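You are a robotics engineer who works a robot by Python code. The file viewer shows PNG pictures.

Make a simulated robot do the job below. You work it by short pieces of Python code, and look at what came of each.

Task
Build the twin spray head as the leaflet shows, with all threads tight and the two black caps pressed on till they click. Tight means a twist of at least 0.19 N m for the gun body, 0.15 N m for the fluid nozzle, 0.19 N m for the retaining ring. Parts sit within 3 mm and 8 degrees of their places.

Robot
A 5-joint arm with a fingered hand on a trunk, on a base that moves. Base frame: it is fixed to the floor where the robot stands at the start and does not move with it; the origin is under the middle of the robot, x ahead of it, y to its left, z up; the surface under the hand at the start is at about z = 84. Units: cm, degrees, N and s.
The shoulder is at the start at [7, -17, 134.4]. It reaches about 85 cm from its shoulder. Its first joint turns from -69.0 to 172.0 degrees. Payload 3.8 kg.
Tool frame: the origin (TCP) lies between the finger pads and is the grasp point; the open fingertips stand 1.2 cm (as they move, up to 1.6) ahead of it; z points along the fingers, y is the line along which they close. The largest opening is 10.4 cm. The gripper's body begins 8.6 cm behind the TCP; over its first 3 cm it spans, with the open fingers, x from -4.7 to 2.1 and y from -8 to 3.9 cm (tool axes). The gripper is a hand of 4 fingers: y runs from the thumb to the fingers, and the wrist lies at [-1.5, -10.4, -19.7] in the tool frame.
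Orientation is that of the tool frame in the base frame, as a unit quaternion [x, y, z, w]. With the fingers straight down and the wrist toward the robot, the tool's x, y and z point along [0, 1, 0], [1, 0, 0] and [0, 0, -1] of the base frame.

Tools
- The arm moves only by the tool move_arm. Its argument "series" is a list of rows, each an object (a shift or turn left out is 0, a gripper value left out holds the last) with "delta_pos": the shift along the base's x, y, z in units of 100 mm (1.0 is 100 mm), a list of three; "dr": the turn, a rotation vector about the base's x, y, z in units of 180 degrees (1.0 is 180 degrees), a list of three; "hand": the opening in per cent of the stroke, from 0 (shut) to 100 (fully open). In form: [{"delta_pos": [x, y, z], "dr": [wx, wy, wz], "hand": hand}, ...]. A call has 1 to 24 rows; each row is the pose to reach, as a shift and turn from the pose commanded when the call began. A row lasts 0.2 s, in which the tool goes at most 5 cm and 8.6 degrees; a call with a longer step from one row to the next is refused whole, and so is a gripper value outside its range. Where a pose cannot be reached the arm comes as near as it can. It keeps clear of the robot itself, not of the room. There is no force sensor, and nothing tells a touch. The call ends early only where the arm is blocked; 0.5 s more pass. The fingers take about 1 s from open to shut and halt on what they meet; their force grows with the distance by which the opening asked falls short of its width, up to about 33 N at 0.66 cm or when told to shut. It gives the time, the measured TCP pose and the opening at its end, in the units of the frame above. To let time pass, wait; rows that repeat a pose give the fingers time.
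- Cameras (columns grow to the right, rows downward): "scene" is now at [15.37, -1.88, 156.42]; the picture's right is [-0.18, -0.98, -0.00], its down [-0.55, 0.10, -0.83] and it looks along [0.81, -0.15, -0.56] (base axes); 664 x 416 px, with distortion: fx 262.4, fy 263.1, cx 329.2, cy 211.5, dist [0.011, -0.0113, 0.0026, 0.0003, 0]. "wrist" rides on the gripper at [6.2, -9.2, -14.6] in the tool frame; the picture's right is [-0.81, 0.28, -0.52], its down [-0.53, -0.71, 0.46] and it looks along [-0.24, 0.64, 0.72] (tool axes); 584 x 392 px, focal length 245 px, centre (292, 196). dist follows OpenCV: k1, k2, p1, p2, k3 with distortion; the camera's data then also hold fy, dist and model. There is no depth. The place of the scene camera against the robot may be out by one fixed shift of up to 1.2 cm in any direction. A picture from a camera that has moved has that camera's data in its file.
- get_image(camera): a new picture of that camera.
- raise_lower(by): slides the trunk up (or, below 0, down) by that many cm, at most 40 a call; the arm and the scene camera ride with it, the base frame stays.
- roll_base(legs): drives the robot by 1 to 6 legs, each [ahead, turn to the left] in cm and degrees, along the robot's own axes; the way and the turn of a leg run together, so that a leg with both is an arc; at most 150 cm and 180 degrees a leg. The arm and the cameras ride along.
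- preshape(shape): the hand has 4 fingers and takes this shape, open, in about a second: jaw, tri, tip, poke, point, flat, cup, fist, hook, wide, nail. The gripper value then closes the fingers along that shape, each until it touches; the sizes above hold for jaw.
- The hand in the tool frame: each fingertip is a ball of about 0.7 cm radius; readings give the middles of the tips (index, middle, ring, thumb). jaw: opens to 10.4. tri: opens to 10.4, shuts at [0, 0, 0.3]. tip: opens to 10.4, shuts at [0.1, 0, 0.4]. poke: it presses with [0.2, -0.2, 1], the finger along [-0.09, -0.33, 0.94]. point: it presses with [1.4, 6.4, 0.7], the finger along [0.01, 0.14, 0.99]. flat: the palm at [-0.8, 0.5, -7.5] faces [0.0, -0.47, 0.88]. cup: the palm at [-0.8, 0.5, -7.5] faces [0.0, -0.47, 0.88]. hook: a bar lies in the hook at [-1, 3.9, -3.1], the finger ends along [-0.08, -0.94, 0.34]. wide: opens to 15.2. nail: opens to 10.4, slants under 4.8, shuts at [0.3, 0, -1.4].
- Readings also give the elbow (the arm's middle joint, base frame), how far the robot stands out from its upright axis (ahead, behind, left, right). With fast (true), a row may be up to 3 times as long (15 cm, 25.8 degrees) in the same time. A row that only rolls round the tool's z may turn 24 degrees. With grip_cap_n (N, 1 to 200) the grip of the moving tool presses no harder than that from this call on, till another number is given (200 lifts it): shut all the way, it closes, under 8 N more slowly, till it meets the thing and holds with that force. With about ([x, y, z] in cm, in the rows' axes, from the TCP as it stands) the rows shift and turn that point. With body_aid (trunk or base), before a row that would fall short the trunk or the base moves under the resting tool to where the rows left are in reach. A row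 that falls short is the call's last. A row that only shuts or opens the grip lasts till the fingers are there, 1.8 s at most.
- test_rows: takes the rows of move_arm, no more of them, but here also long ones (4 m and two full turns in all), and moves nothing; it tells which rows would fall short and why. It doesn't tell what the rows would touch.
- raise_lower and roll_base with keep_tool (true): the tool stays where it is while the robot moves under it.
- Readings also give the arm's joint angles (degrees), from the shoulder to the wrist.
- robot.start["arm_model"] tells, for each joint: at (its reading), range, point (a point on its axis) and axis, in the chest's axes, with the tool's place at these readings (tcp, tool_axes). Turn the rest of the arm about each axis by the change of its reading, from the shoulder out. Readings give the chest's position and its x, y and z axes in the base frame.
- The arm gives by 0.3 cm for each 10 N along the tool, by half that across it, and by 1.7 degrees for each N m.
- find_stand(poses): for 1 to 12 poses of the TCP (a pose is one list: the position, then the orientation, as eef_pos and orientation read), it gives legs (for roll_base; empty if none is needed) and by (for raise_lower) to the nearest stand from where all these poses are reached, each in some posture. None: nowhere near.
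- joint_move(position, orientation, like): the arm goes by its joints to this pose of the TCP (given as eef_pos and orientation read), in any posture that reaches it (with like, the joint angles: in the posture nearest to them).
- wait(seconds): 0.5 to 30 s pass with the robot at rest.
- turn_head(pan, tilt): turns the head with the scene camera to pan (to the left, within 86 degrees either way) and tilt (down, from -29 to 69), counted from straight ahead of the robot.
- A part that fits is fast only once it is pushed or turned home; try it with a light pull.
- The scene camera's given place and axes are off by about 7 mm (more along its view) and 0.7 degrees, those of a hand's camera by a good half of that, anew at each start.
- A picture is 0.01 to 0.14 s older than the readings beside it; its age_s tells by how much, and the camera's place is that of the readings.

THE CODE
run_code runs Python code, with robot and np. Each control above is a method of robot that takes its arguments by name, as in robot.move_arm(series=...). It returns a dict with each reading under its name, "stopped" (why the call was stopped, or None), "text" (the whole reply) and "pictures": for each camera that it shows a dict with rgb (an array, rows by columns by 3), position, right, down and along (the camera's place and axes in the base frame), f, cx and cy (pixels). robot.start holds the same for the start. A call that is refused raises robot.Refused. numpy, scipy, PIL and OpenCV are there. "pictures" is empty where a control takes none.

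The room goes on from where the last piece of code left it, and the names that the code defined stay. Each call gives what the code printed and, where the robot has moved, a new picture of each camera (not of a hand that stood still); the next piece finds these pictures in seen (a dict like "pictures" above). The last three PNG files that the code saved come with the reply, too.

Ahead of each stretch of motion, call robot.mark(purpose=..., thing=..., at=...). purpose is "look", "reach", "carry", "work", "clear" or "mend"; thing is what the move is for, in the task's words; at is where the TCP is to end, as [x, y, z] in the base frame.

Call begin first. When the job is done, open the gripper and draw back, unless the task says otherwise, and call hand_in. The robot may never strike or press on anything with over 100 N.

Request:
begin()

```text
The code runs in /workdir/runs/start0.
time_s: 0.0
eef_pos: [41.26, -23.76, 102.82]
orientation: [0.708, 0.707, 0.0, 0.0]
opening: 10.36
shape: jaw
fingertips: [[0.6, 5.81, 0.37], [-1.11, 5.81, 0.42], [-2.84, 5.89, 0.05], [0.01, -5.89, 0.22]]
joint angles: [-53.0, 145.1, 0.0, 139.1, 0.0, -49.1, 145.1]
elbow: [31.12, -36.45, 148.69]
trunk travel left (down, up): [-79.6, 14.4]
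robot x, y, heading: [-0.1, -0.29, 0.1]
stands out: [48.8, 27.2, 30.9, 43.9]
chest position: [0.03, -0.01, 134.31]
chest axes: [[1.0, 0.0, -0.0001], [0.0, 1.0, 0.0002], [0.0001, -0.0002, 1.0]]
head pan, tilt: [-10.2, 34.1]
at 0 s; pictures: scene, wrist
```

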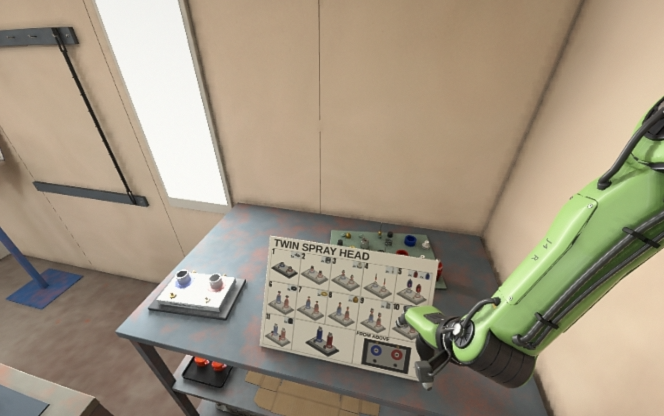

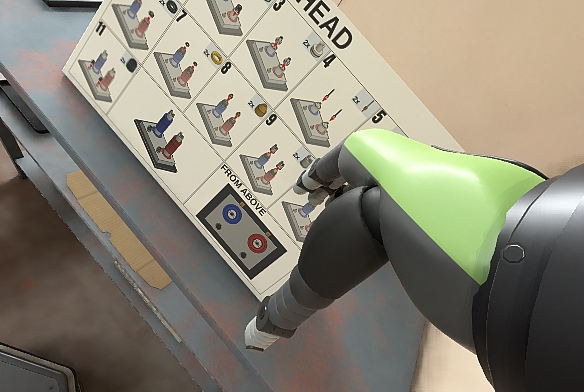

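```python
from PIL import Image
import cv2, json
print({k:v for k,v in robot.start.items() if k not in('pictures',)})
def save(im,name,box=None,s=3):
    a=im['rgb'] if isinstance(im,dict) else im
    if box: a=a[box[1]:box[3],box[0]:box[2]]
    a=cv2.resize(np.ascontiguousarray(a),None,fx=s,fy=s,interpolation=cv2.INTER_CUBIC)
    Image.fromarray(a).save(name)
P=robot.start['pictures']
for k in P: print(k,{a:b for a,b in P[k].items() if a!='rgb'})
save(P['scene'],'a.png',(250,215,460,395),6)
save(P['wrist'],'b.png',(50,0,420,310),4)
save(P['scene'],'c.png',(130,250,260,340),8)
```

```text
{'stopped': None, 'text': 'time_s: 0.0\neef_pos: [41.26, -23.76, 102.82]\norientation: [0.708, 0.707, 0.0, 0.0]\nopening: 10.36\nshape: jaw\nfingertips: [[0.6, 5.81, 0.37], [-1.11, 5.81, 0.42], [-2.84, 5.89, 0.05], [0.01, -5.89, 0.22]]\njoint angles: [-53.0, 145.1, 0.0, 139.1, 0.0, -49.1, 145.1]\nelbow: [31.12, -36.45, 148.69]\ntrunk travel left (down, up): [-79.6, 14.4]\nrobot x, y, heading: [-0.1, -0.29, 0.1]\nstands out: [48.8, 27.2, 30.9, 43.9]\nchest position: [0.03, -0.01, 134.31]\nchest axes: [[1.0, 0.0, -0.0001], [0.0, 1.0, 0.0002], [0.0001, -0.0002, 1.0]]\nhead pan, tilt: [-10.2, 34.1]', 'time_s': 0.0, 'eef_pos': [41.26, -23.76, 102.82], 'orientation': [0.708, 0.707, 0.0, 0.0], 'opening': 10.36, 'shape': 'jaw', 'fingertips': [[0.6, 5.81, 0.37], [-1.11, 5.81, 0.42], [-2.84, 5.89, 0.05], [0.01, -5.89, 0.22]], 'joint angles': [-53.0, 145.1, 0.0, 139.1, 0.0, -49.1, 145.1], 'elbow': [31.12, -36.45, 148.69], 'trunk travel left (down, up)': [-79.6, 14.4], 'robot x, y, heading': [-0.1, -0.29, 0.1], 'stands out': [48.8, 27.2, 30.9, 43.9], 'chest position': [0.03, -0.01, 134.31], 'chest axes': [[1.0, 0.0, -0.0001], [0.0, 1.0, 0.0002], [0.0001, -0.0002, 1.0]], 'head pan, tilt': [-10.2, 34.1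], 'arm_model': {'at': [-52.99, 145.07, 0.0, 139.07, 0.0, -49.06, 145.07], 'range': [[-66.0, 170.0], [-23.0, 147.0], [0.0, 0.0], [2.0, 144.0], [0.0, 0.0], [-115.0, 115.0], [-172.0, 172.0]], 'point': [[6.99, -10.01, 0.01], [6.99, -16.93, 0.01], [13.66, -22.76, 5.04], [31.01, -36.37, 14.4], [32.72, -33.56, 5.45], [30.78, -25.22, -11.83], [34.1, -25.22, -16.22]], 'axis': [[0.0, -1.0, 0.0002], [-0.602, 0.0002, 0.7985], [0.0, 0.0, 0.0], [0.4572, 0.8199, 0.3445], [0.0, 0.0, 0.0], [0.4572, 0.8199, 0.3445], [0.6019, -0.0001, -0.7986]], 'slides': [False, False, False, False, False, False, False], 'tcp': [41.23, -23.73, -31.55], 'tool_axes': [[0.0, 1.0, -0.0002], [1.0, 0.0, 0.0001], [0.0001, -0.0002, -1.0]]}}
scene {'position': array([ 15.37,  -1.88, 156.42]), 'right': array([-1.765e-01, -9.843e-01, -2.000e-04]), 'down': array([-0.552 ,  0.0992, -0.828 ]), 'along': array([ 0.815 , -0.1461, -0.5608]), 'f': 262.4, 'cx': 329.2, 'cy': 211.5, 'fy': 263.1, 'dist': array([ 0.011 , -0.0113,  0.0026,  0.0003,  0.    ]), 'model': 'radial', 'age_s': 0.117}
wrist {'position': array([ 32.03, -17.55, 117.43]), 'right': array([ 0.2754, -0.81  ,  0.5177]), 'down': array([-0.7124, -0.5336, -0.4559]), 'along': array([ 0.6456, -0.2432, -0.7239]), 'f': 244.6, 'cx': 292.0, 'cy': 196.0, 'age_s': 0.116}
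at 0 s; pictures: a.png, b.png, c.png
```

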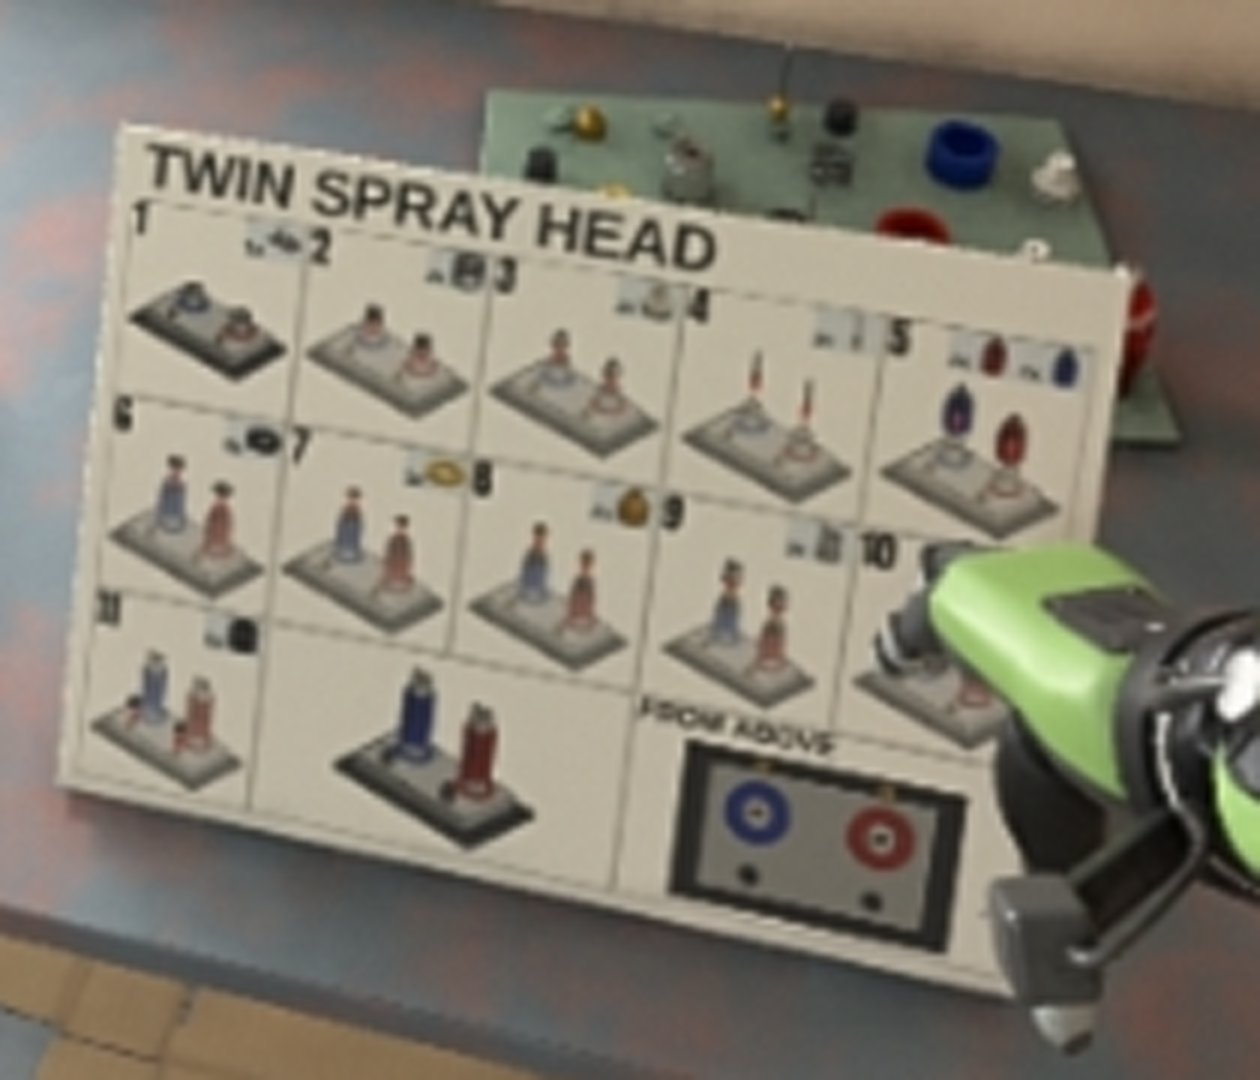

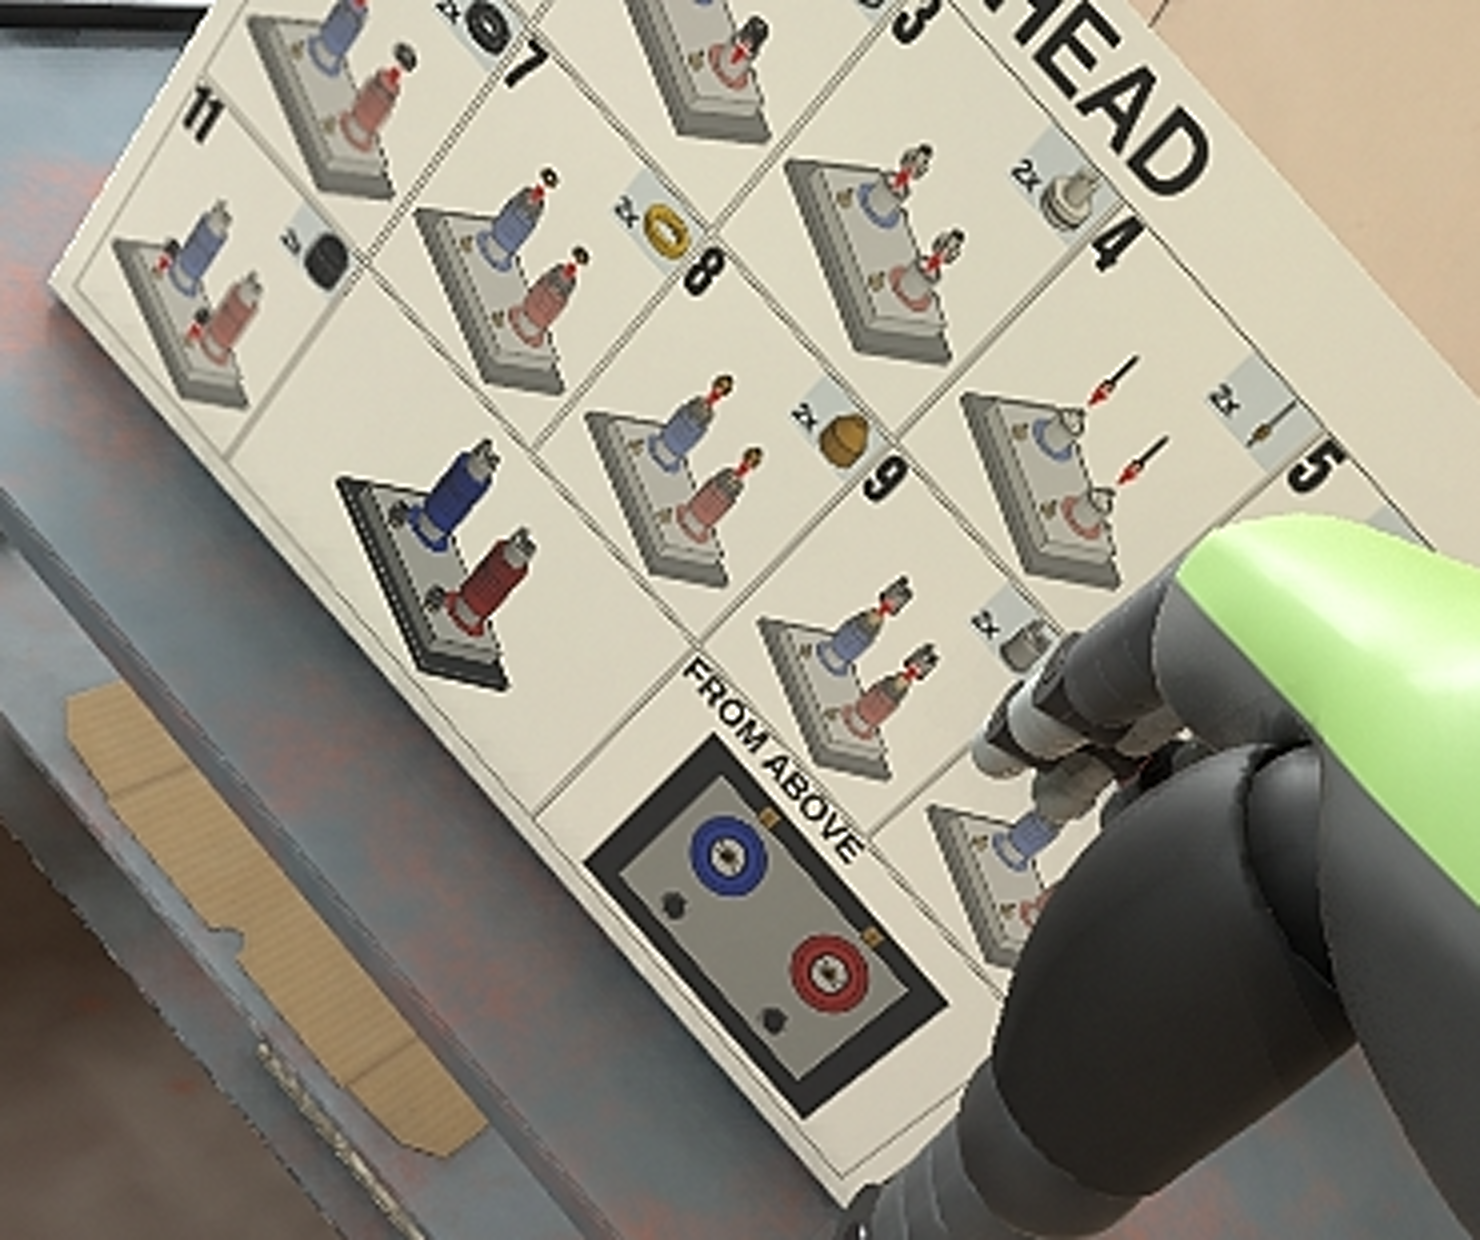

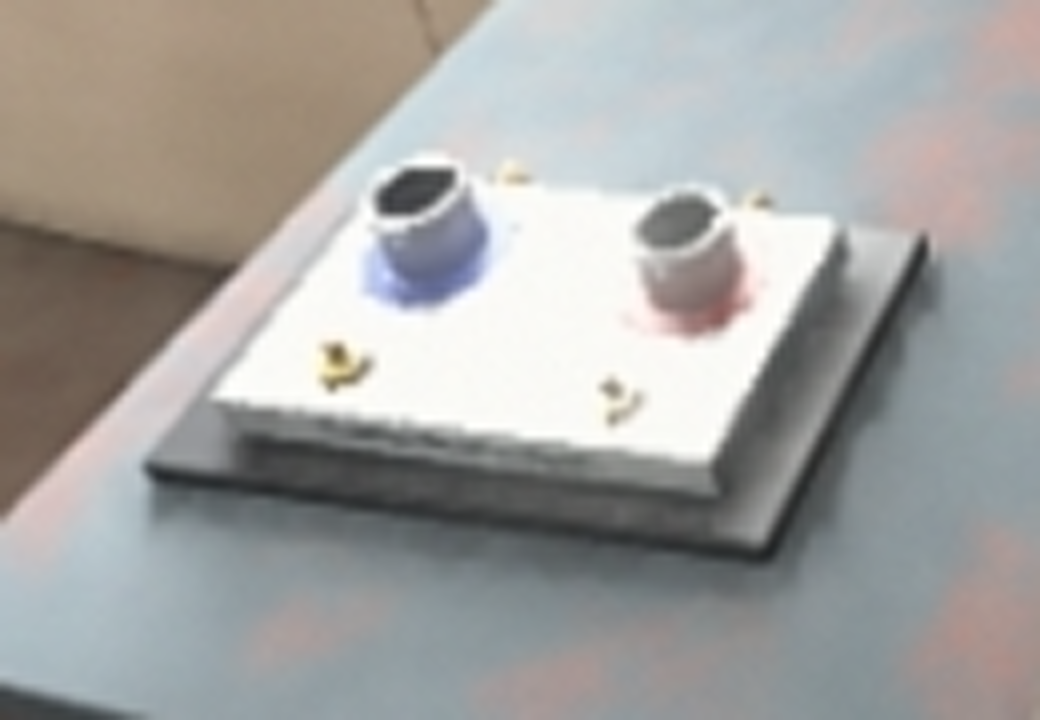

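```python
from scipy.spatial.transform import Rotation as Rot
np.set_printoptions(precision=2,suppress=True,linewidth=150)
def ray(c,u,v):
    fx=c['f'];fy=c.get('fy',fx)
    if 'dist' in c:
        K=np.array([[fx,0,c['cx']],[0,fy,c['cy']],[0,0,1]])
        x,y=cv2.undistortPoints(np.array([[[u,v]]],float),K,np.array(c['dist'],float))[0,0]
    else: x=(u-c['cx'])/fx;y=(v-c['cy'])/fy
    d=x*np.array(c['right'])+y*np.array(c['down'])+np.array(c['along'])
    return np.array(c['position'],float),d/np.linalg.norm(d)
def onz(c,u,v,z):
    o,d=ray(c,u,v);return o+d*(z-o[2])/d[2]
def proj(c,p):
    p=np.atleast_2d(np.array(p,float))-c['position']
    z=p@c['along'];x=p@c['right']/z;y=p@c['down']/z
    if 'dist' in c:
        k1,k2,p1,p2,k3=c['dist'];r2=x*x+y*y;f=1+k1*r2+k2*r2**2+k3*r2**3
        x,y=x*f+2*p1*x*y+p2*(r2+2*x*x),y*f+p1*(r2+2*y*y)+2*p2*x*y
    r=np.c_[x*c['f']+c['cx'],y*c.get('fy',c['f'])+c['cy']]
    return r[0] if len(r)==1 else r
def tri(obs):
    A=np.zeros((3,3));b=np.zeros(3)
    for c,u,v in obs:
        o,d=ray(c,u,v);M=np.eye(3)-np.outer(d,d);A+=M;b+=M@o
    p=np.linalg.solve(A,b)
    return p,[np.round(proj(c,p)-[u,v],1) for c,u,v in obs]
S0=P['scene'];W0=P['wrist']
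for n,(u,v) in dict(tFL=(116,332),tBL=(236,203),tBR=(483,237),tF2=(410,408),baseFL=(148,308),baseFR=(226,319),baseBR=(246,279),matBL=(331,230),matBR=(427,235),matFR=(447,289),leafBL=(260,346),leafBR=(418,381)).items():
    print(n,onz(S0,u,v,84))
print(tri([(S0,260,346),(W0,62,72)]))
print(tri([(S0,362,363.7),(W0,196,216)]))
print(tri([(S0,364.7,338.3),(W0,228.7,183.7)]))
r=robot.get_image(camera='scene');print(r.keys(), r['text'])
save(S0,'a.png',None,2)
```

```text
tFL [70.03 51.97 84.  ]
tBL [136.9   25.26  84.  ]
tBR [ 89.93 -82.37  84.  ]
tF2 [ 37.1  -24.93  84.  ]
baseFL [77.18 45.78 84.  ]
baseFR [68.66 20.71 84.  ]
baseBR [83.81 15.99 84.  ]
matBL [106.04 -18.95  84.  ]
matBR [ 95.32 -59.34  84.  ]
matFR [ 67.17 -52.11  84.  ]
leafBL [58.25 10.13 84.  ]
leafBR [ 42.15 -29.36  84.  ]
(array([58.71, 10.35, 82.82]), [array([-0.1,  0.9]), array([ 1.4, -0.9])])
(array([ 48.28, -16.5 ,  84.74]), [array([0., 0.]), array([ 0. , -0.1])])
(array([ 51.55, -17.76,  90.68]), [array([ 0. , -0.1]), array([-0.1,  0. ])])
dict_keys(['stopped', 'text', 'taken', 'pictures']) taken
at 0 s; pictures: a.png
```

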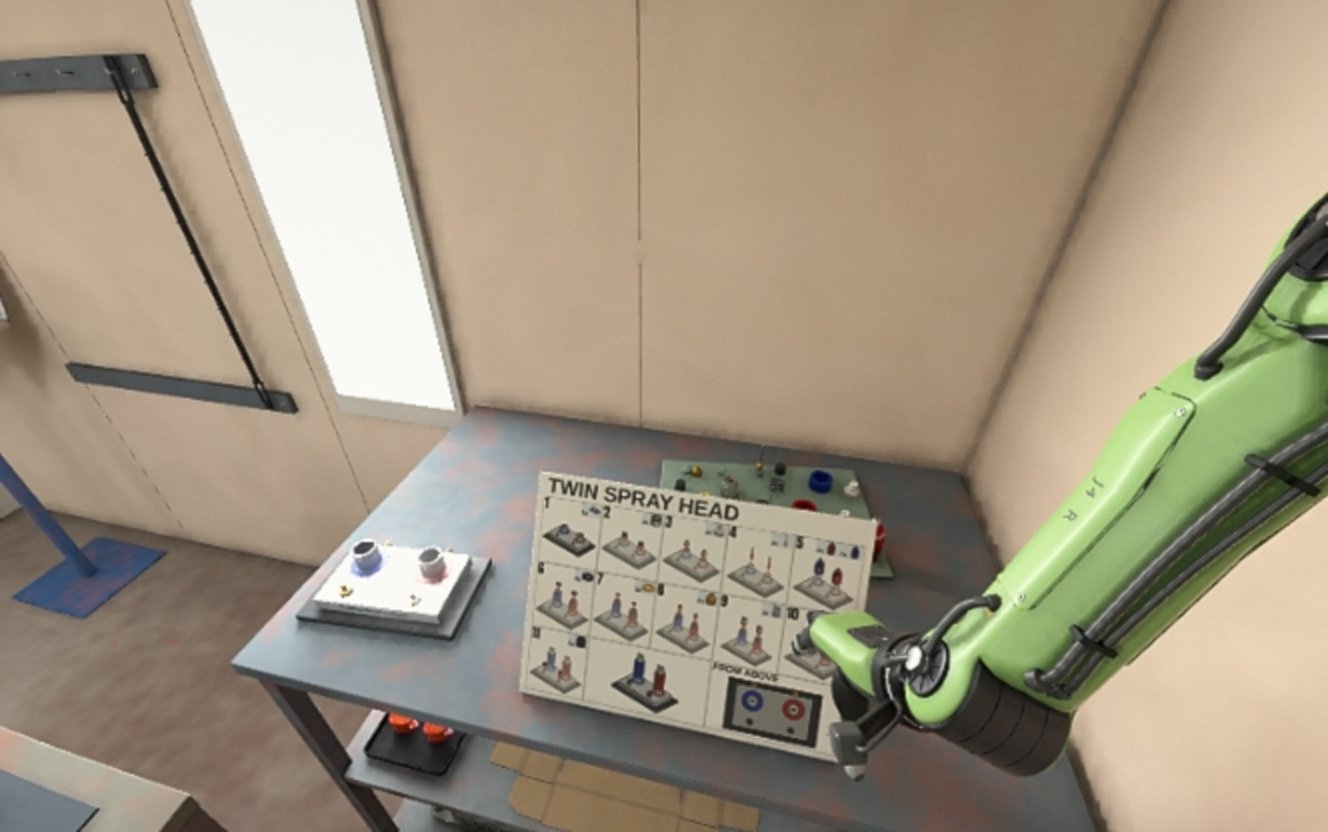

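```python
AM=robot.start['arm_model']
JI=[0,1,3,5,6]
q0=np.array(AM['at'])[JI];PT=np.array(AM['point'])[JI];AX=np.array(AM['axis'])[JI];AX/=np.linalg.norm(AX,axis=1)[:,None]
RNG=np.array(AM['range'])[JI]
R0=np.array(AM['tool_axes']).T;R0=Rot.from_matrix(R0).as_matrix();T0=np.array(AM['tcp'])
def rod(a,t):
    K=np.array([[0,-a[2],a[1]],[a[2],0,-a[0]],[-a[1],a[0],0]]);return np.eye(3)+np.sin(t)*K+(1-np.cos(t))*K@K
def fk(q,full=False):
    R=np.eye(3);t=np.zeros(3);pts=[];axs=[]
    for i in range(5):
        pts.append(R@PT[i]+t);axs.append(R@AX[i])
        Ri=rod(AX[i],np.radians(q[i]-q0[i]));t=t+R@(PT[i]-Ri@PT[i]);R=R@Ri
    if full: return R@T0+t,R@R0,np.array(pts),np.array(axs)
    return R@T0+t,R@R0
p,R,pts,axs=fk([0,0,0,0,0],True);print(p,R,pts,axs,sep='\n')
RD=np.array([[0,1,0],[1,0,0],[0,0,-1.]]).T
def Rz(a): return rod([0,0,1],np.radians(a))
def quat(R): return Rot.from_matrix(R).as_quat().tolist()
for p in ([95,-40,86],[100,-25,86],[75,-45,86],[80,33,92]):
    for a in (-23,):
        r=robot.find_stand(poses=[list(p)+quat(Rz(a)@RD)]);print(p,a,r['text'])
```

```text
[  3.48 -15.46 -84.33]
[[ 0.   0.8 -0.6]
 [ 1.  -0.  -0. ]
 [-0.  -0.6 -0.8]]
[[  6.99 -10.01   0.01]
 [  6.99 -16.93   0.01]
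 [  9.97 -16.94 -33.95]
 [  7.01 -16.94 -62.3 ]
 [  7.01 -16.95 -67.8 ]]
[[ 0. -1.  0.]
 [-1.  0. -0.]
 [-0. -1.  0.]
 [-0. -1.  0.]
 [ 0. -0. -1.]]
[95, -40, 86] -23 legs: None
by: None
[100, -25, 86] -23 legs: None
by: None
[75, -45, 86] -23 legs: [[0.0, -26.6], [16.77, 0.0], [0.0, 11.6]]
by: -30.0
[80, 33, 92] -23 legs: [[0.0, 45.0], [21.21, 0.0], [0.0, 15.0]]
by: -10.0
at 0 s; pictures: scene, wrist
```

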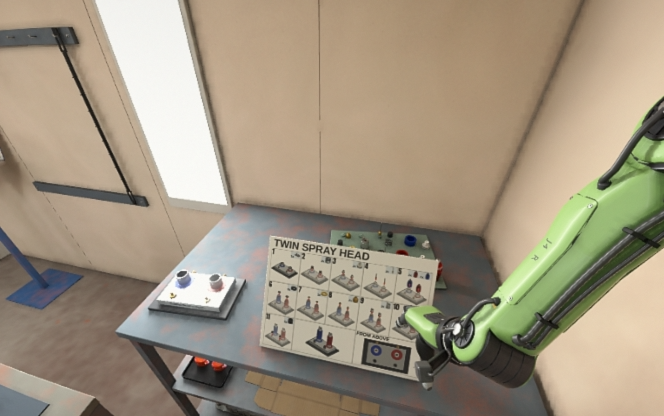

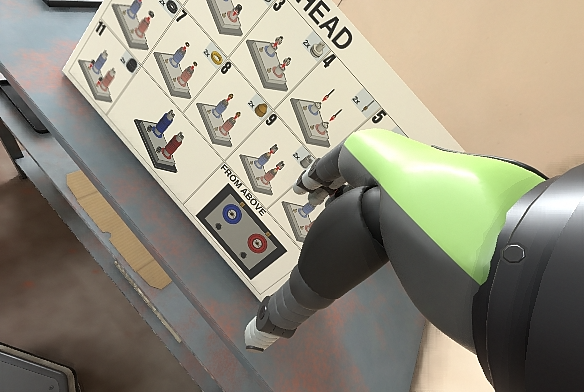

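```python
robot.mark(purpose="look",thing="parts behind the leaflet",at=[41.3,-23.8,116.8])
r=robot.raise_lower(by=14);print(r['text'])
def pic(c): return robot.get_image(camera=c)['pictures'][c]
S1=pic('scene');W1=pic('wrist')
save(S1,'a.png',(250,225,470,416),6)
save(W1,'b.png',(50,0,450,310),4)
```

```text
time_s: 2.1
eef_pos: [41.31, -23.76, 116.77]
orientation: [0.708, 0.707, 0.0, 0.0]
opening: 10.36
shape: jaw
fingertips: [[0.6, 5.81, 0.37], [-1.11, 5.81, 0.42], [-2.84, 5.89, 0.05], [0.01, -5.89, 0.22]]
joint angles: [-53.0, 145.2, 0.0, 139.0, 0.0, -49.0, 145.2]
elbow: [30.87, -36.18, 162.69]
trunk travel left (down, up): [-93.6, 0.4]
robot x, y, heading: [-0.1, -0.29, 0.1]
stands out: [48.9, 27.2, 30.9, 43.9]
chest position: [0.07, 0.03, 148.27]
chest axes: [[1.0, 0.0, -0.0002], [0.0, 1.0, 0.0003], [0.0002, -0.0003, 1.0]]
head pan, tilt: [-10.2, 34.1]
at 2 s; pictures: scene, wrist, a.png, b.png
```

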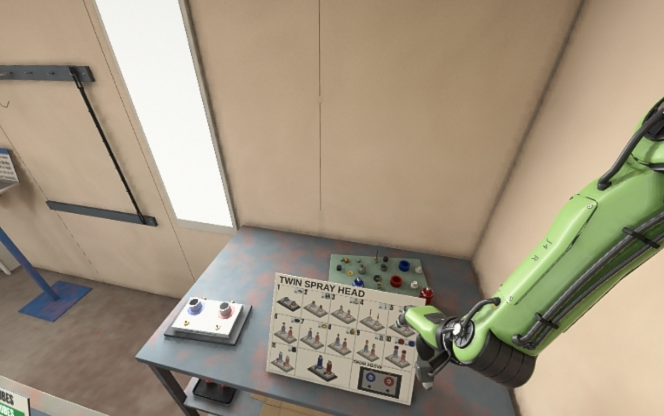

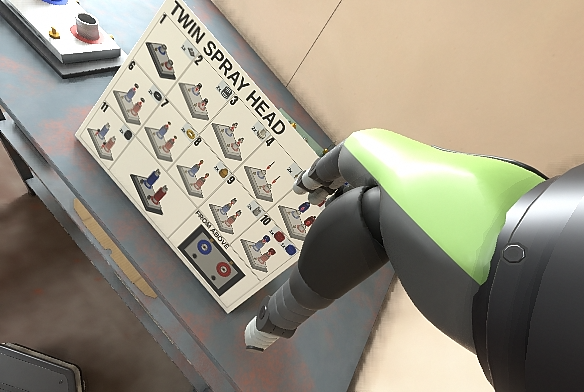

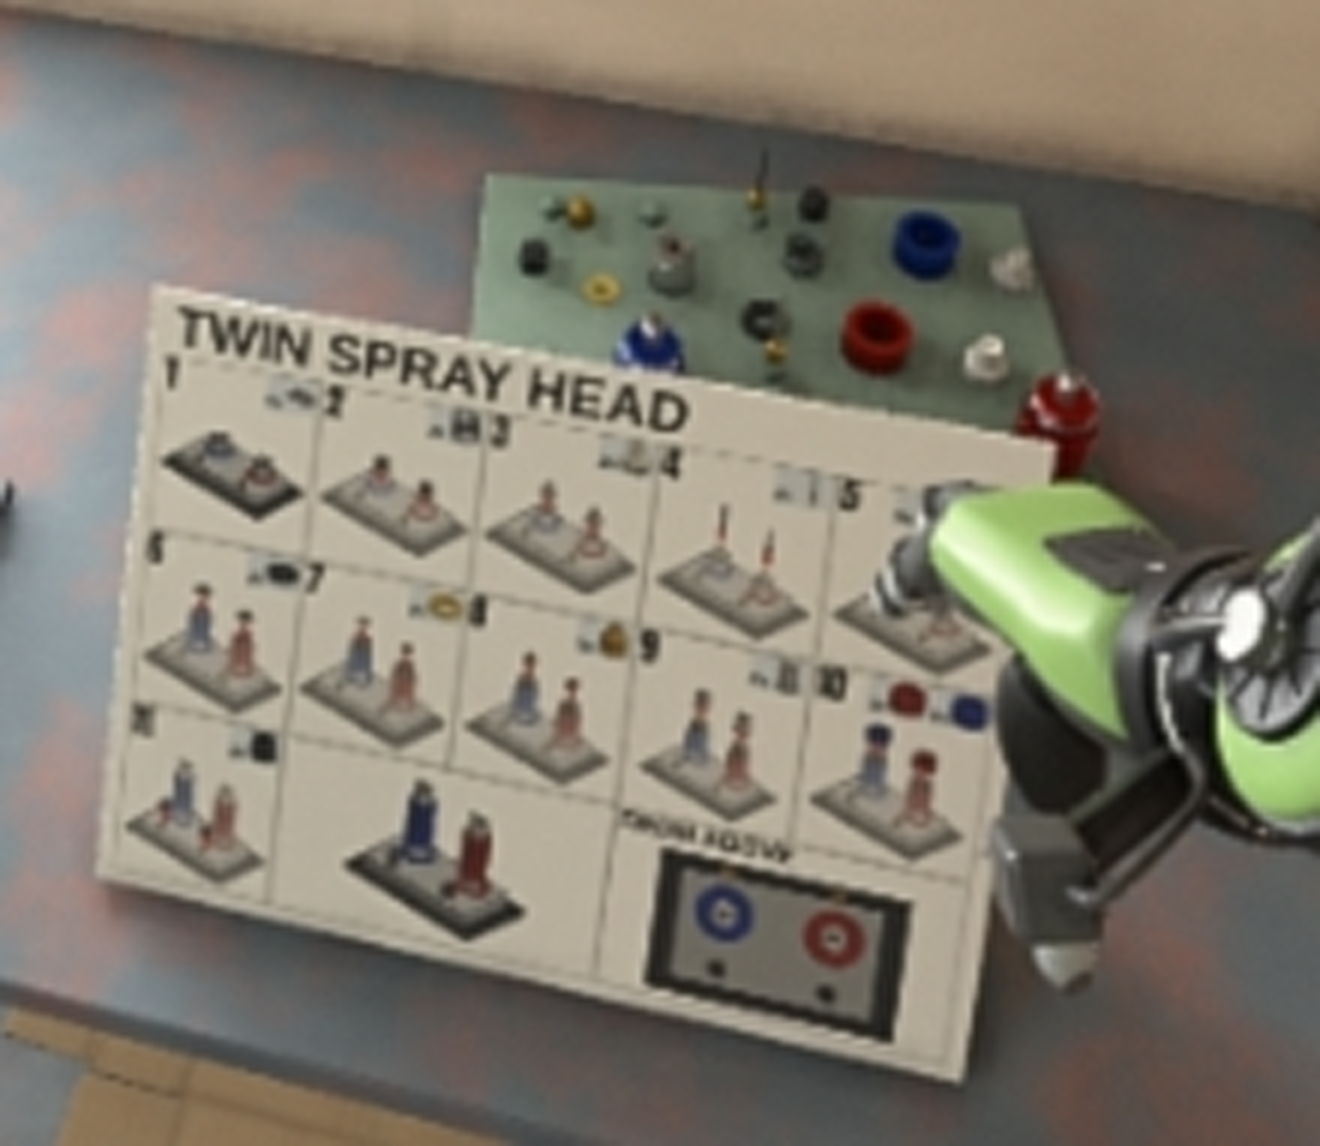

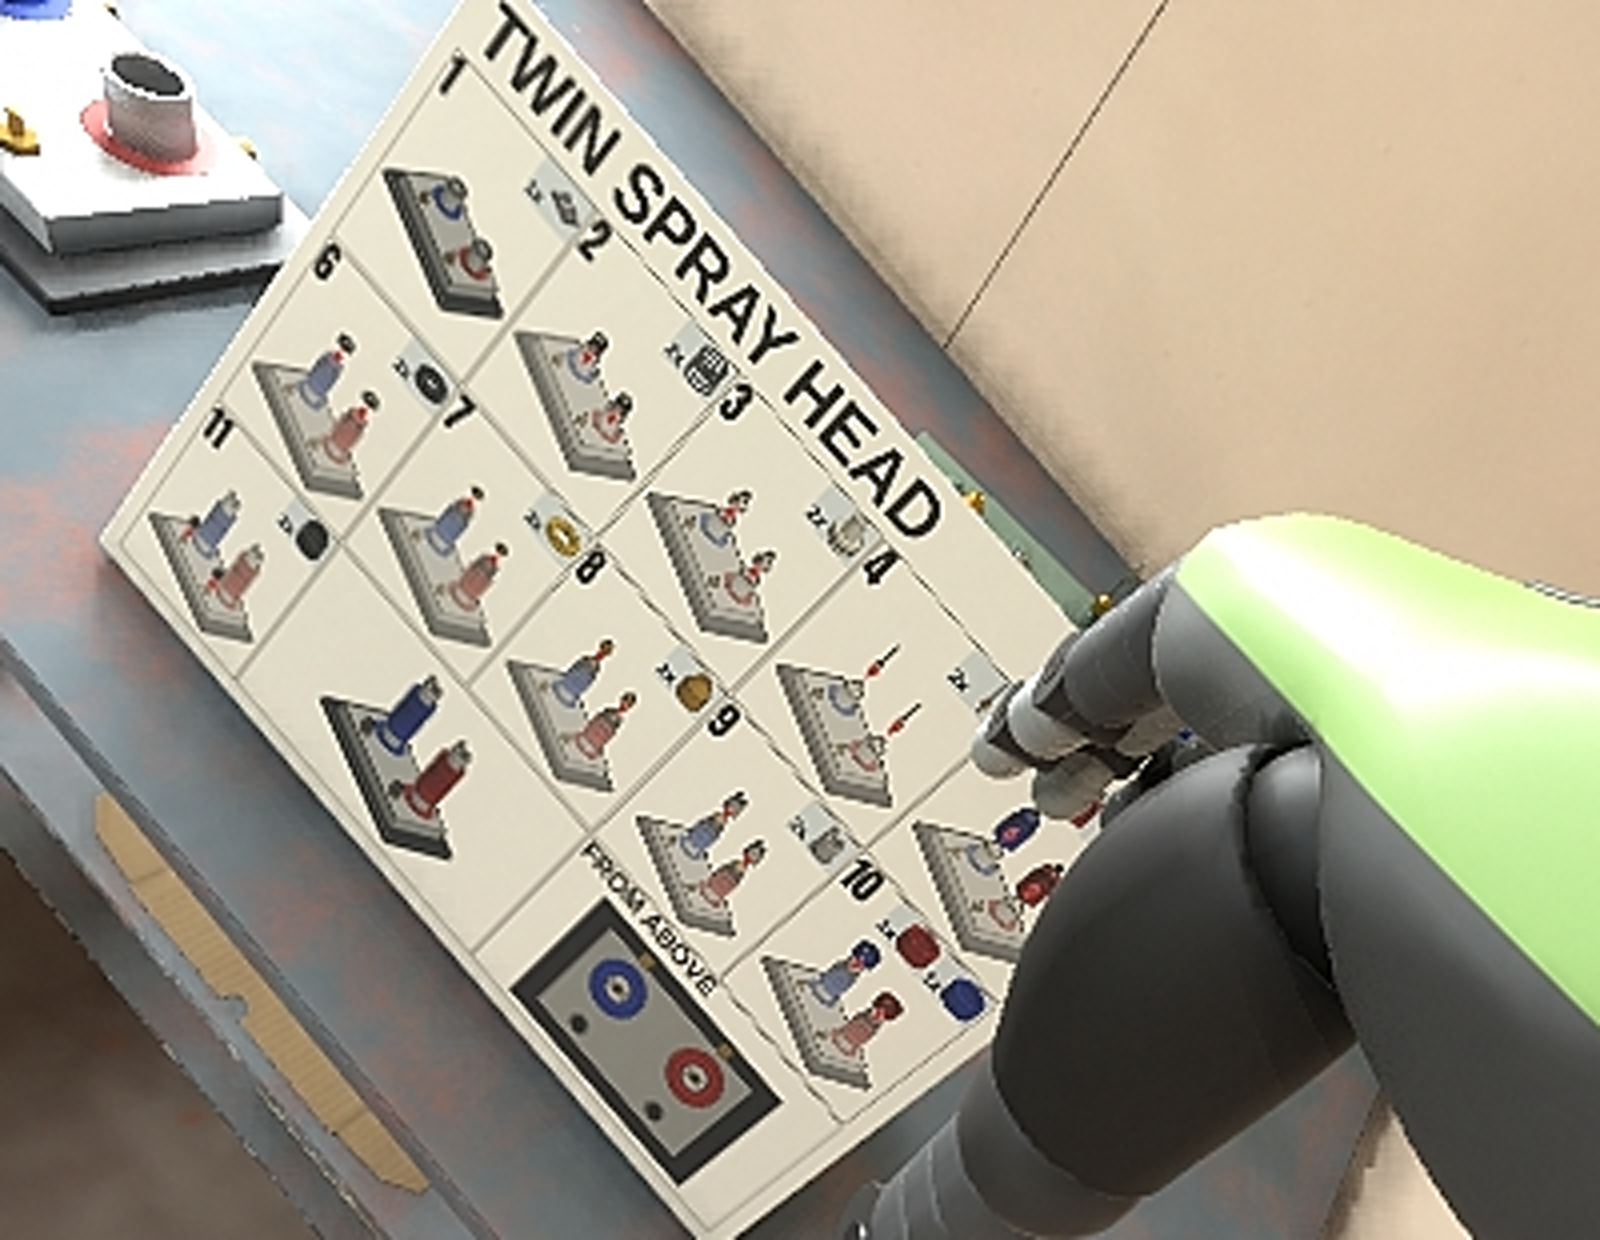

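```python
def z_(x,y,box,s): return (box[0]+(x+.5)/s-.5,box[1]+(y+.5)/s-.5)
b0=(250,215);b1=(250,225);bw=(50,0)
print('matBL',tri([(S0,*z_(488,90,b0,6)),(S1,*z_(487,174,b1,6)),(W1,*z_(922,433,bw,4))]))
print('matBR',tri([(S0,*z_(1060,120,b0,6)),(S1,*z_(1020,207,b1,6))]))
print('nozzle',tri([(S0,*z_(590,122,b0,6)),(S1,*z_(580,212,b1,6)),(W1,*z_(975,500,bw,4))]))
print('needle',tri([(S0,*z_(778,106,b0,6)),(S1,*z_(757,198,b1,6)),(W1,*z_(1101,603,bw,4))]))
print('leafTL',tri([(S0,*z_(120,124,b0,6)),(S1,*z_(155,285,b1,6))]))
print('leafTR',tri([(S0,*z_(1135,278,b0,6)),(S1,*z_(1055,441,b1,6))]))
print('leafBL',tri([(S0,*z_(58,782,b0,6)),(S1,*z_(97,875,b1,6)),(W1,*z_(100,540,bw,4))]))
print('tFL',tri([(S0,116,332),(S1,135,356)]))
print('tBL',tri([(S0,236,203),(S1,242,226)]))
print('tBR',tri([(S0,483,237),(S1,470,261)]))
save(S1,'a.png',(130,215,300,416),6)
save(S1,'b.png',(320,240,450,320),11)
```

```text
matBL (array([107.52, -19.02,  82.37]), [array([-0.3,  1.2]), array([-0.3,  0. ]), array([ 1.7, -0.7])])
matBR (array([ 91.77, -56.34,  87.52]), [array([-0.1, -0. ]), array([0.1, 0. ])])
nozzle (array([ 99.32, -24.91,  85.32]), [array([-0.2,  0.8]), array([ 0.2, -0.3]), array([ 0.3, -0.4])])
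needle (array([ 98.08, -38.3 ,  85.65]), [array([-0.4,  1.1]), array([-0.1, -0.3]), array([ 1.1, -0.4])])
leafTL (array([ 71.69,   4.16, 111.99]), [array([-0.,  0.]), array([0.1, 0. ])])
leafTR (array([ 55.65, -35.54, 111.42]), [array([-0.7, -0.3]), array([0.7, 0.3])])
leafBL (array([59.14, 10.58, 82.37]), [array([0.1, 1.4]), array([0.1, 0.2]), array([ 1.2, -1.9])])
tFL (array([71.94, 53.81, 81.5 ]), [array([ 0.1, -0.1]), array([-0.1,  0.1])])
tBL (array([128.51,  23.23,  89.02]), [array([ 0.4, -0.1]), array([-0.3,  0.1])])
tBR (array([ 85.08, -76.4 ,  89.12]), [array([-1.3, -0.6]), array([1.2, 0.6])])
at 2 s; pictures: a.png, b.png
```

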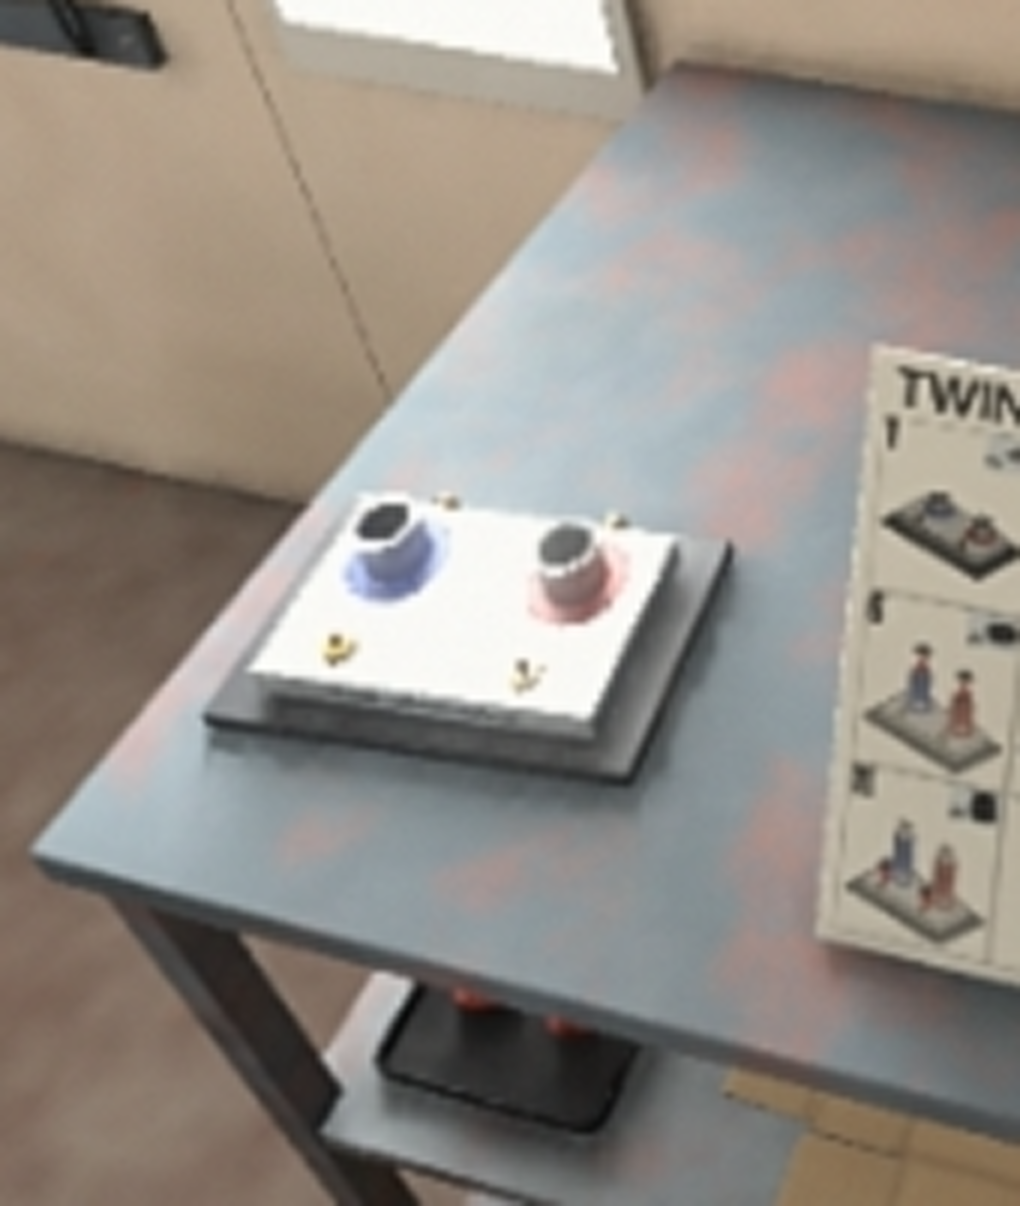

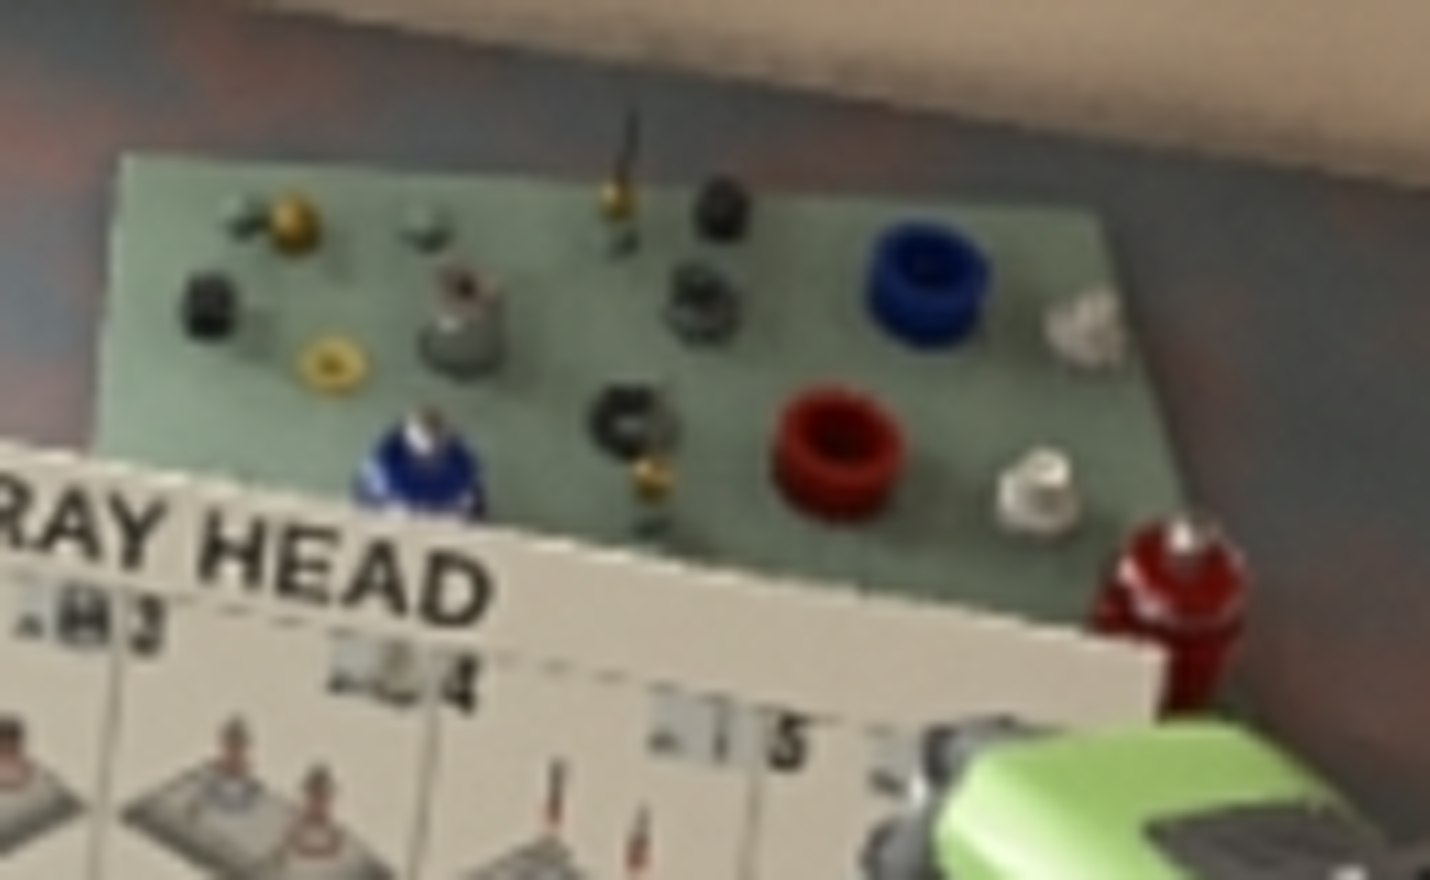

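```python
robot.mark(purpose="look",thing="floor in front of the table",at=[41.3,-23.8,116.8])
r=robot.turn_head(pan=10,tilt=62)
S2=pic('scene');save(S2,'a.png',None,2)
for p in ([80,-35,86],[85,-37,86],[90,-39,86],[95,-41,86],[90,-20,86],[97,-24,86]):
  for a in (-23,10,40):
    r=robot.find_stand(poses=[list(p)+quat(Rz(a)@RD)]);print(p,a,r['text'].replace('\n',' '))
```

```text
[80, -35, 86] -23 legs: [[0.0, -63.4], [16.77, 0.0], [0.0, 78.4]] by: -40.0
[80, -35, 86] 10 legs: [[0.0, 33.7], [27.04, 0.0], [0.0, -33.7]] by: -40.0
[80, -35, 86] 40 legs: [[0.0, -26.6], [16.77, 0.0], [0.0, 41.6]] by: -40.0
[85, -37, 86] -23 legs: [[15.0, 0.0]] by: -60.0
[85, -37, 86] 10 legs: None by: None
[85, -37, 86] 40 legs: None by: None
[90, -39, 86] -23 legs: [[0.0, -26.6], [16.77, 0.0], [0.0, 41.6]] by: -60.0
[90, -39, 86] 10 legs: None by: None
[90, -39, 86] 40 legs: None by: None
[95, -41, 86] -23 legs: None by: None
[95, -41, 86] 10 legs: None by: None
[95, -41, 86] 40 legs: None by: None
[90, -20, 86] -23 legs: [[0.0, 33.7], [27.04, 0.0], [0.0, -33.7]] by: -60.0
[90, -20, 86] 10 legs: [[0.0, 26.6], [16.77, 0.0], [0.0, 3.4]] by: -30.0
[90, -20, 86] 40 legs: None by: None
[97, -24, 86] -23 legs: [[0.0, -26.6], [16.77, 0.0], [0.0, 56.6]] by: -50.0
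[97, -24, 86] 10 legs: None by: None
[97, -24, 86] 40 legs: None by: None
at 3 s; pictures: scene, wrist, a.png
```

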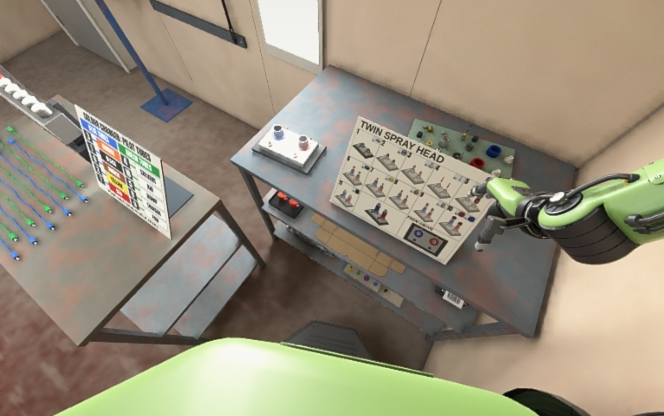

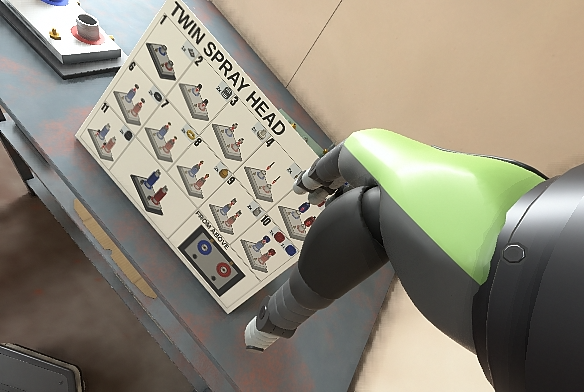

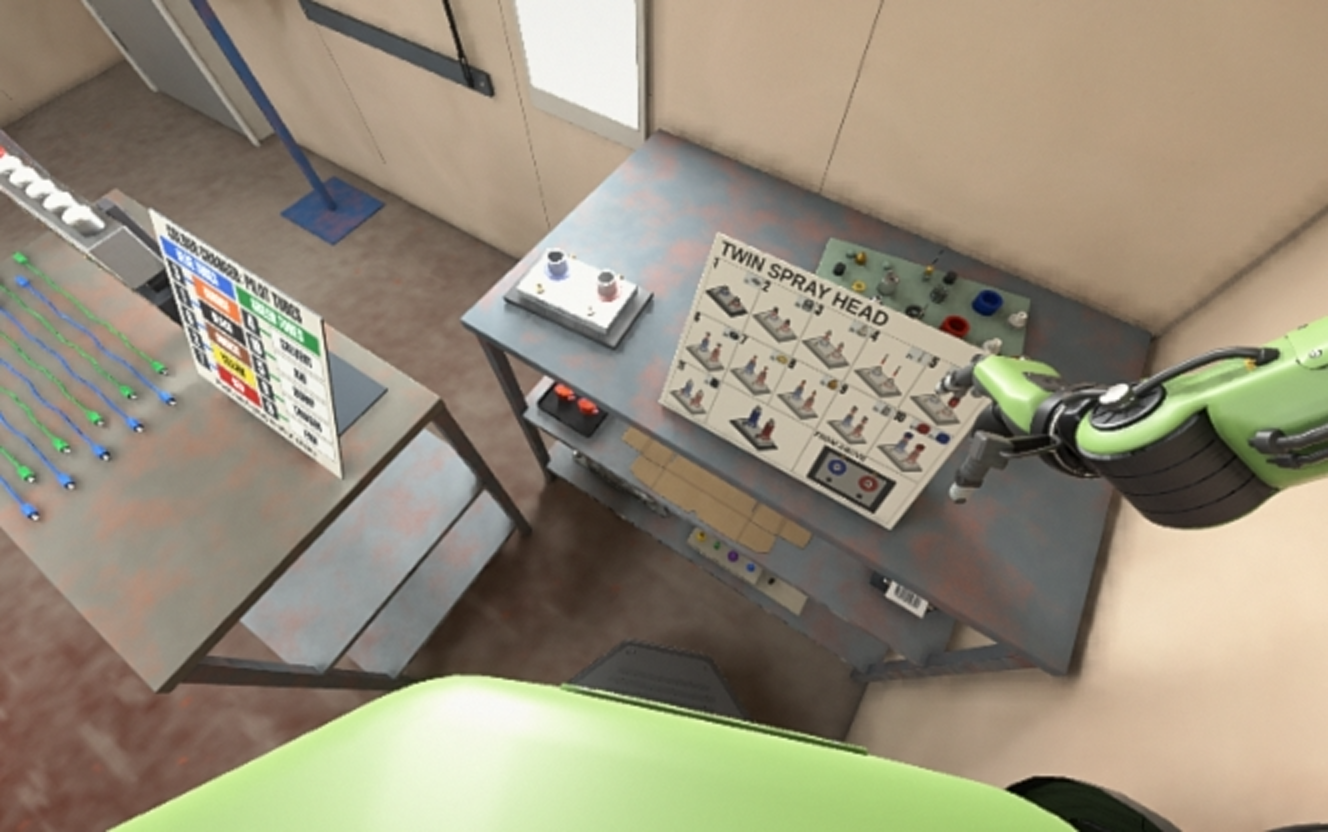

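```python
def h(x,y,s=2): return ((x+.5)/s-.5,(y+.5)/s-.5)
pts=dict(tFL=(461,320,84),tFR=(1066,672,84),tBL=(659,131,84),tBR=(1158,335,84),legFL=(548,481,0),legFR=(858,680,0),t2a=(440,398,84),t2b=(160,690,84),t2leg=(526,534,0),t2c=(115,188,84),base1=(627,641,20),base2=(704,652,20),base3=(567,683,20),base4=(745,712,20),wall=(848,740,0),
 leafBL=(660,404,84),leafBR=(890,528,84),leafTL=(717,234,112))
A=onz(S2,*h(461,320),84);B=onz(S2,*h(1066,672),84);d=(A-B)[:2];print(np.linalg.norm(d),np.degrees(np.arctan2(d[1],d[0]))-90)
TA=np.degrees(np.arctan2(d[1],d[0]))-90
RT=Rz(TA)
def uv(p): return RT.T@np.array(p,float)
def xy(p): return RT@np.array(p,float)
for n,(x,y,z) in pts.items():
    p=onz(S2,*h(x,y),z);print(n,p,uv(p))
print(tri([(S2,*h(440,398)),(S0,*h(193,797))]))
print(tri([(S2,*h(461,320)),(S0,116,332),(S1,135,356)]))
print(tri([(S2,*h(717,234)),(S0,*z_(120,124,b0,6))]))
print(S2['position'])
save(S2,'a.png',(240,150,560,380),4)
```

```text
114.84246664907546 -23.01816764262783
tFL [71.07 51.17 84.  ] [45.4  74.89 84.  ]
tFR [ 26.16 -54.52  84.  ] [ 45.4  -39.95  84.  ]
tBL [136.74  23.03  84.  ] [116.84  74.66  84.  ]
tBR [ 91.1  -83.28  84.  ] [116.41 -41.03  84.  ]
legFL [70.86 49.58 -0.  ] [45.83 73.35 -0.  ]
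legFR [ 27.99 -53.2    0.  ] [ 46.56 -38.02   0.  ]
t2a [53.39 48.72 84.  ] [30.09 65.72 84.  ]
t2b [ 1.95 70.13 84.  ] [-25.63  65.31  84.  ]
t2leg [52.09 51.63  0.  ] [27.76 67.88  0.  ]
t2c [ 94.96 145.34  84.  ] [ 30.56 170.9   84.  ]
base1 [24.86 11.82 20.  ] [18.26 20.6  20.  ]
base2 [25.72 -8.04 20.  ] [26.81  2.65 20.  ]
base3 [12.87 24.59 20.  ] [ 2.24 27.66 20.  ]
base4 [ 14.26 -19.6   20.  ] [ 20.78 -12.46  20.  ]
wall [ 12.81 -50.48   0.  ] [ 31.52 -41.45   0.  ]
leafBL [58.98  9.23 84.  ] [50.68 31.56 84.  ]
leafBR [ 42.92 -30.77  84.  ] [ 51.53 -11.54  84.  ]
leafTL [ 72.19   3.25 112.  ] [ 65.17  31.22 112.  ]
(array([51.96, 47.7 , 85.56]), [array([-0.3,  1.6]), array([ 0.7, -2.9])])
(array([67.75, 49.22, 87.91]), [array([-1.6,  0.9]), array([ 0.5, -2.1]), array([1.8, 0.1])])
(array([ 68.67,   3.47, 114.76]), [array([-1.4,  1. ]), array([ 1.3, -1.4])])
[ 12.27   1.23 165.91]
at 3 s; pictures: a.png
```

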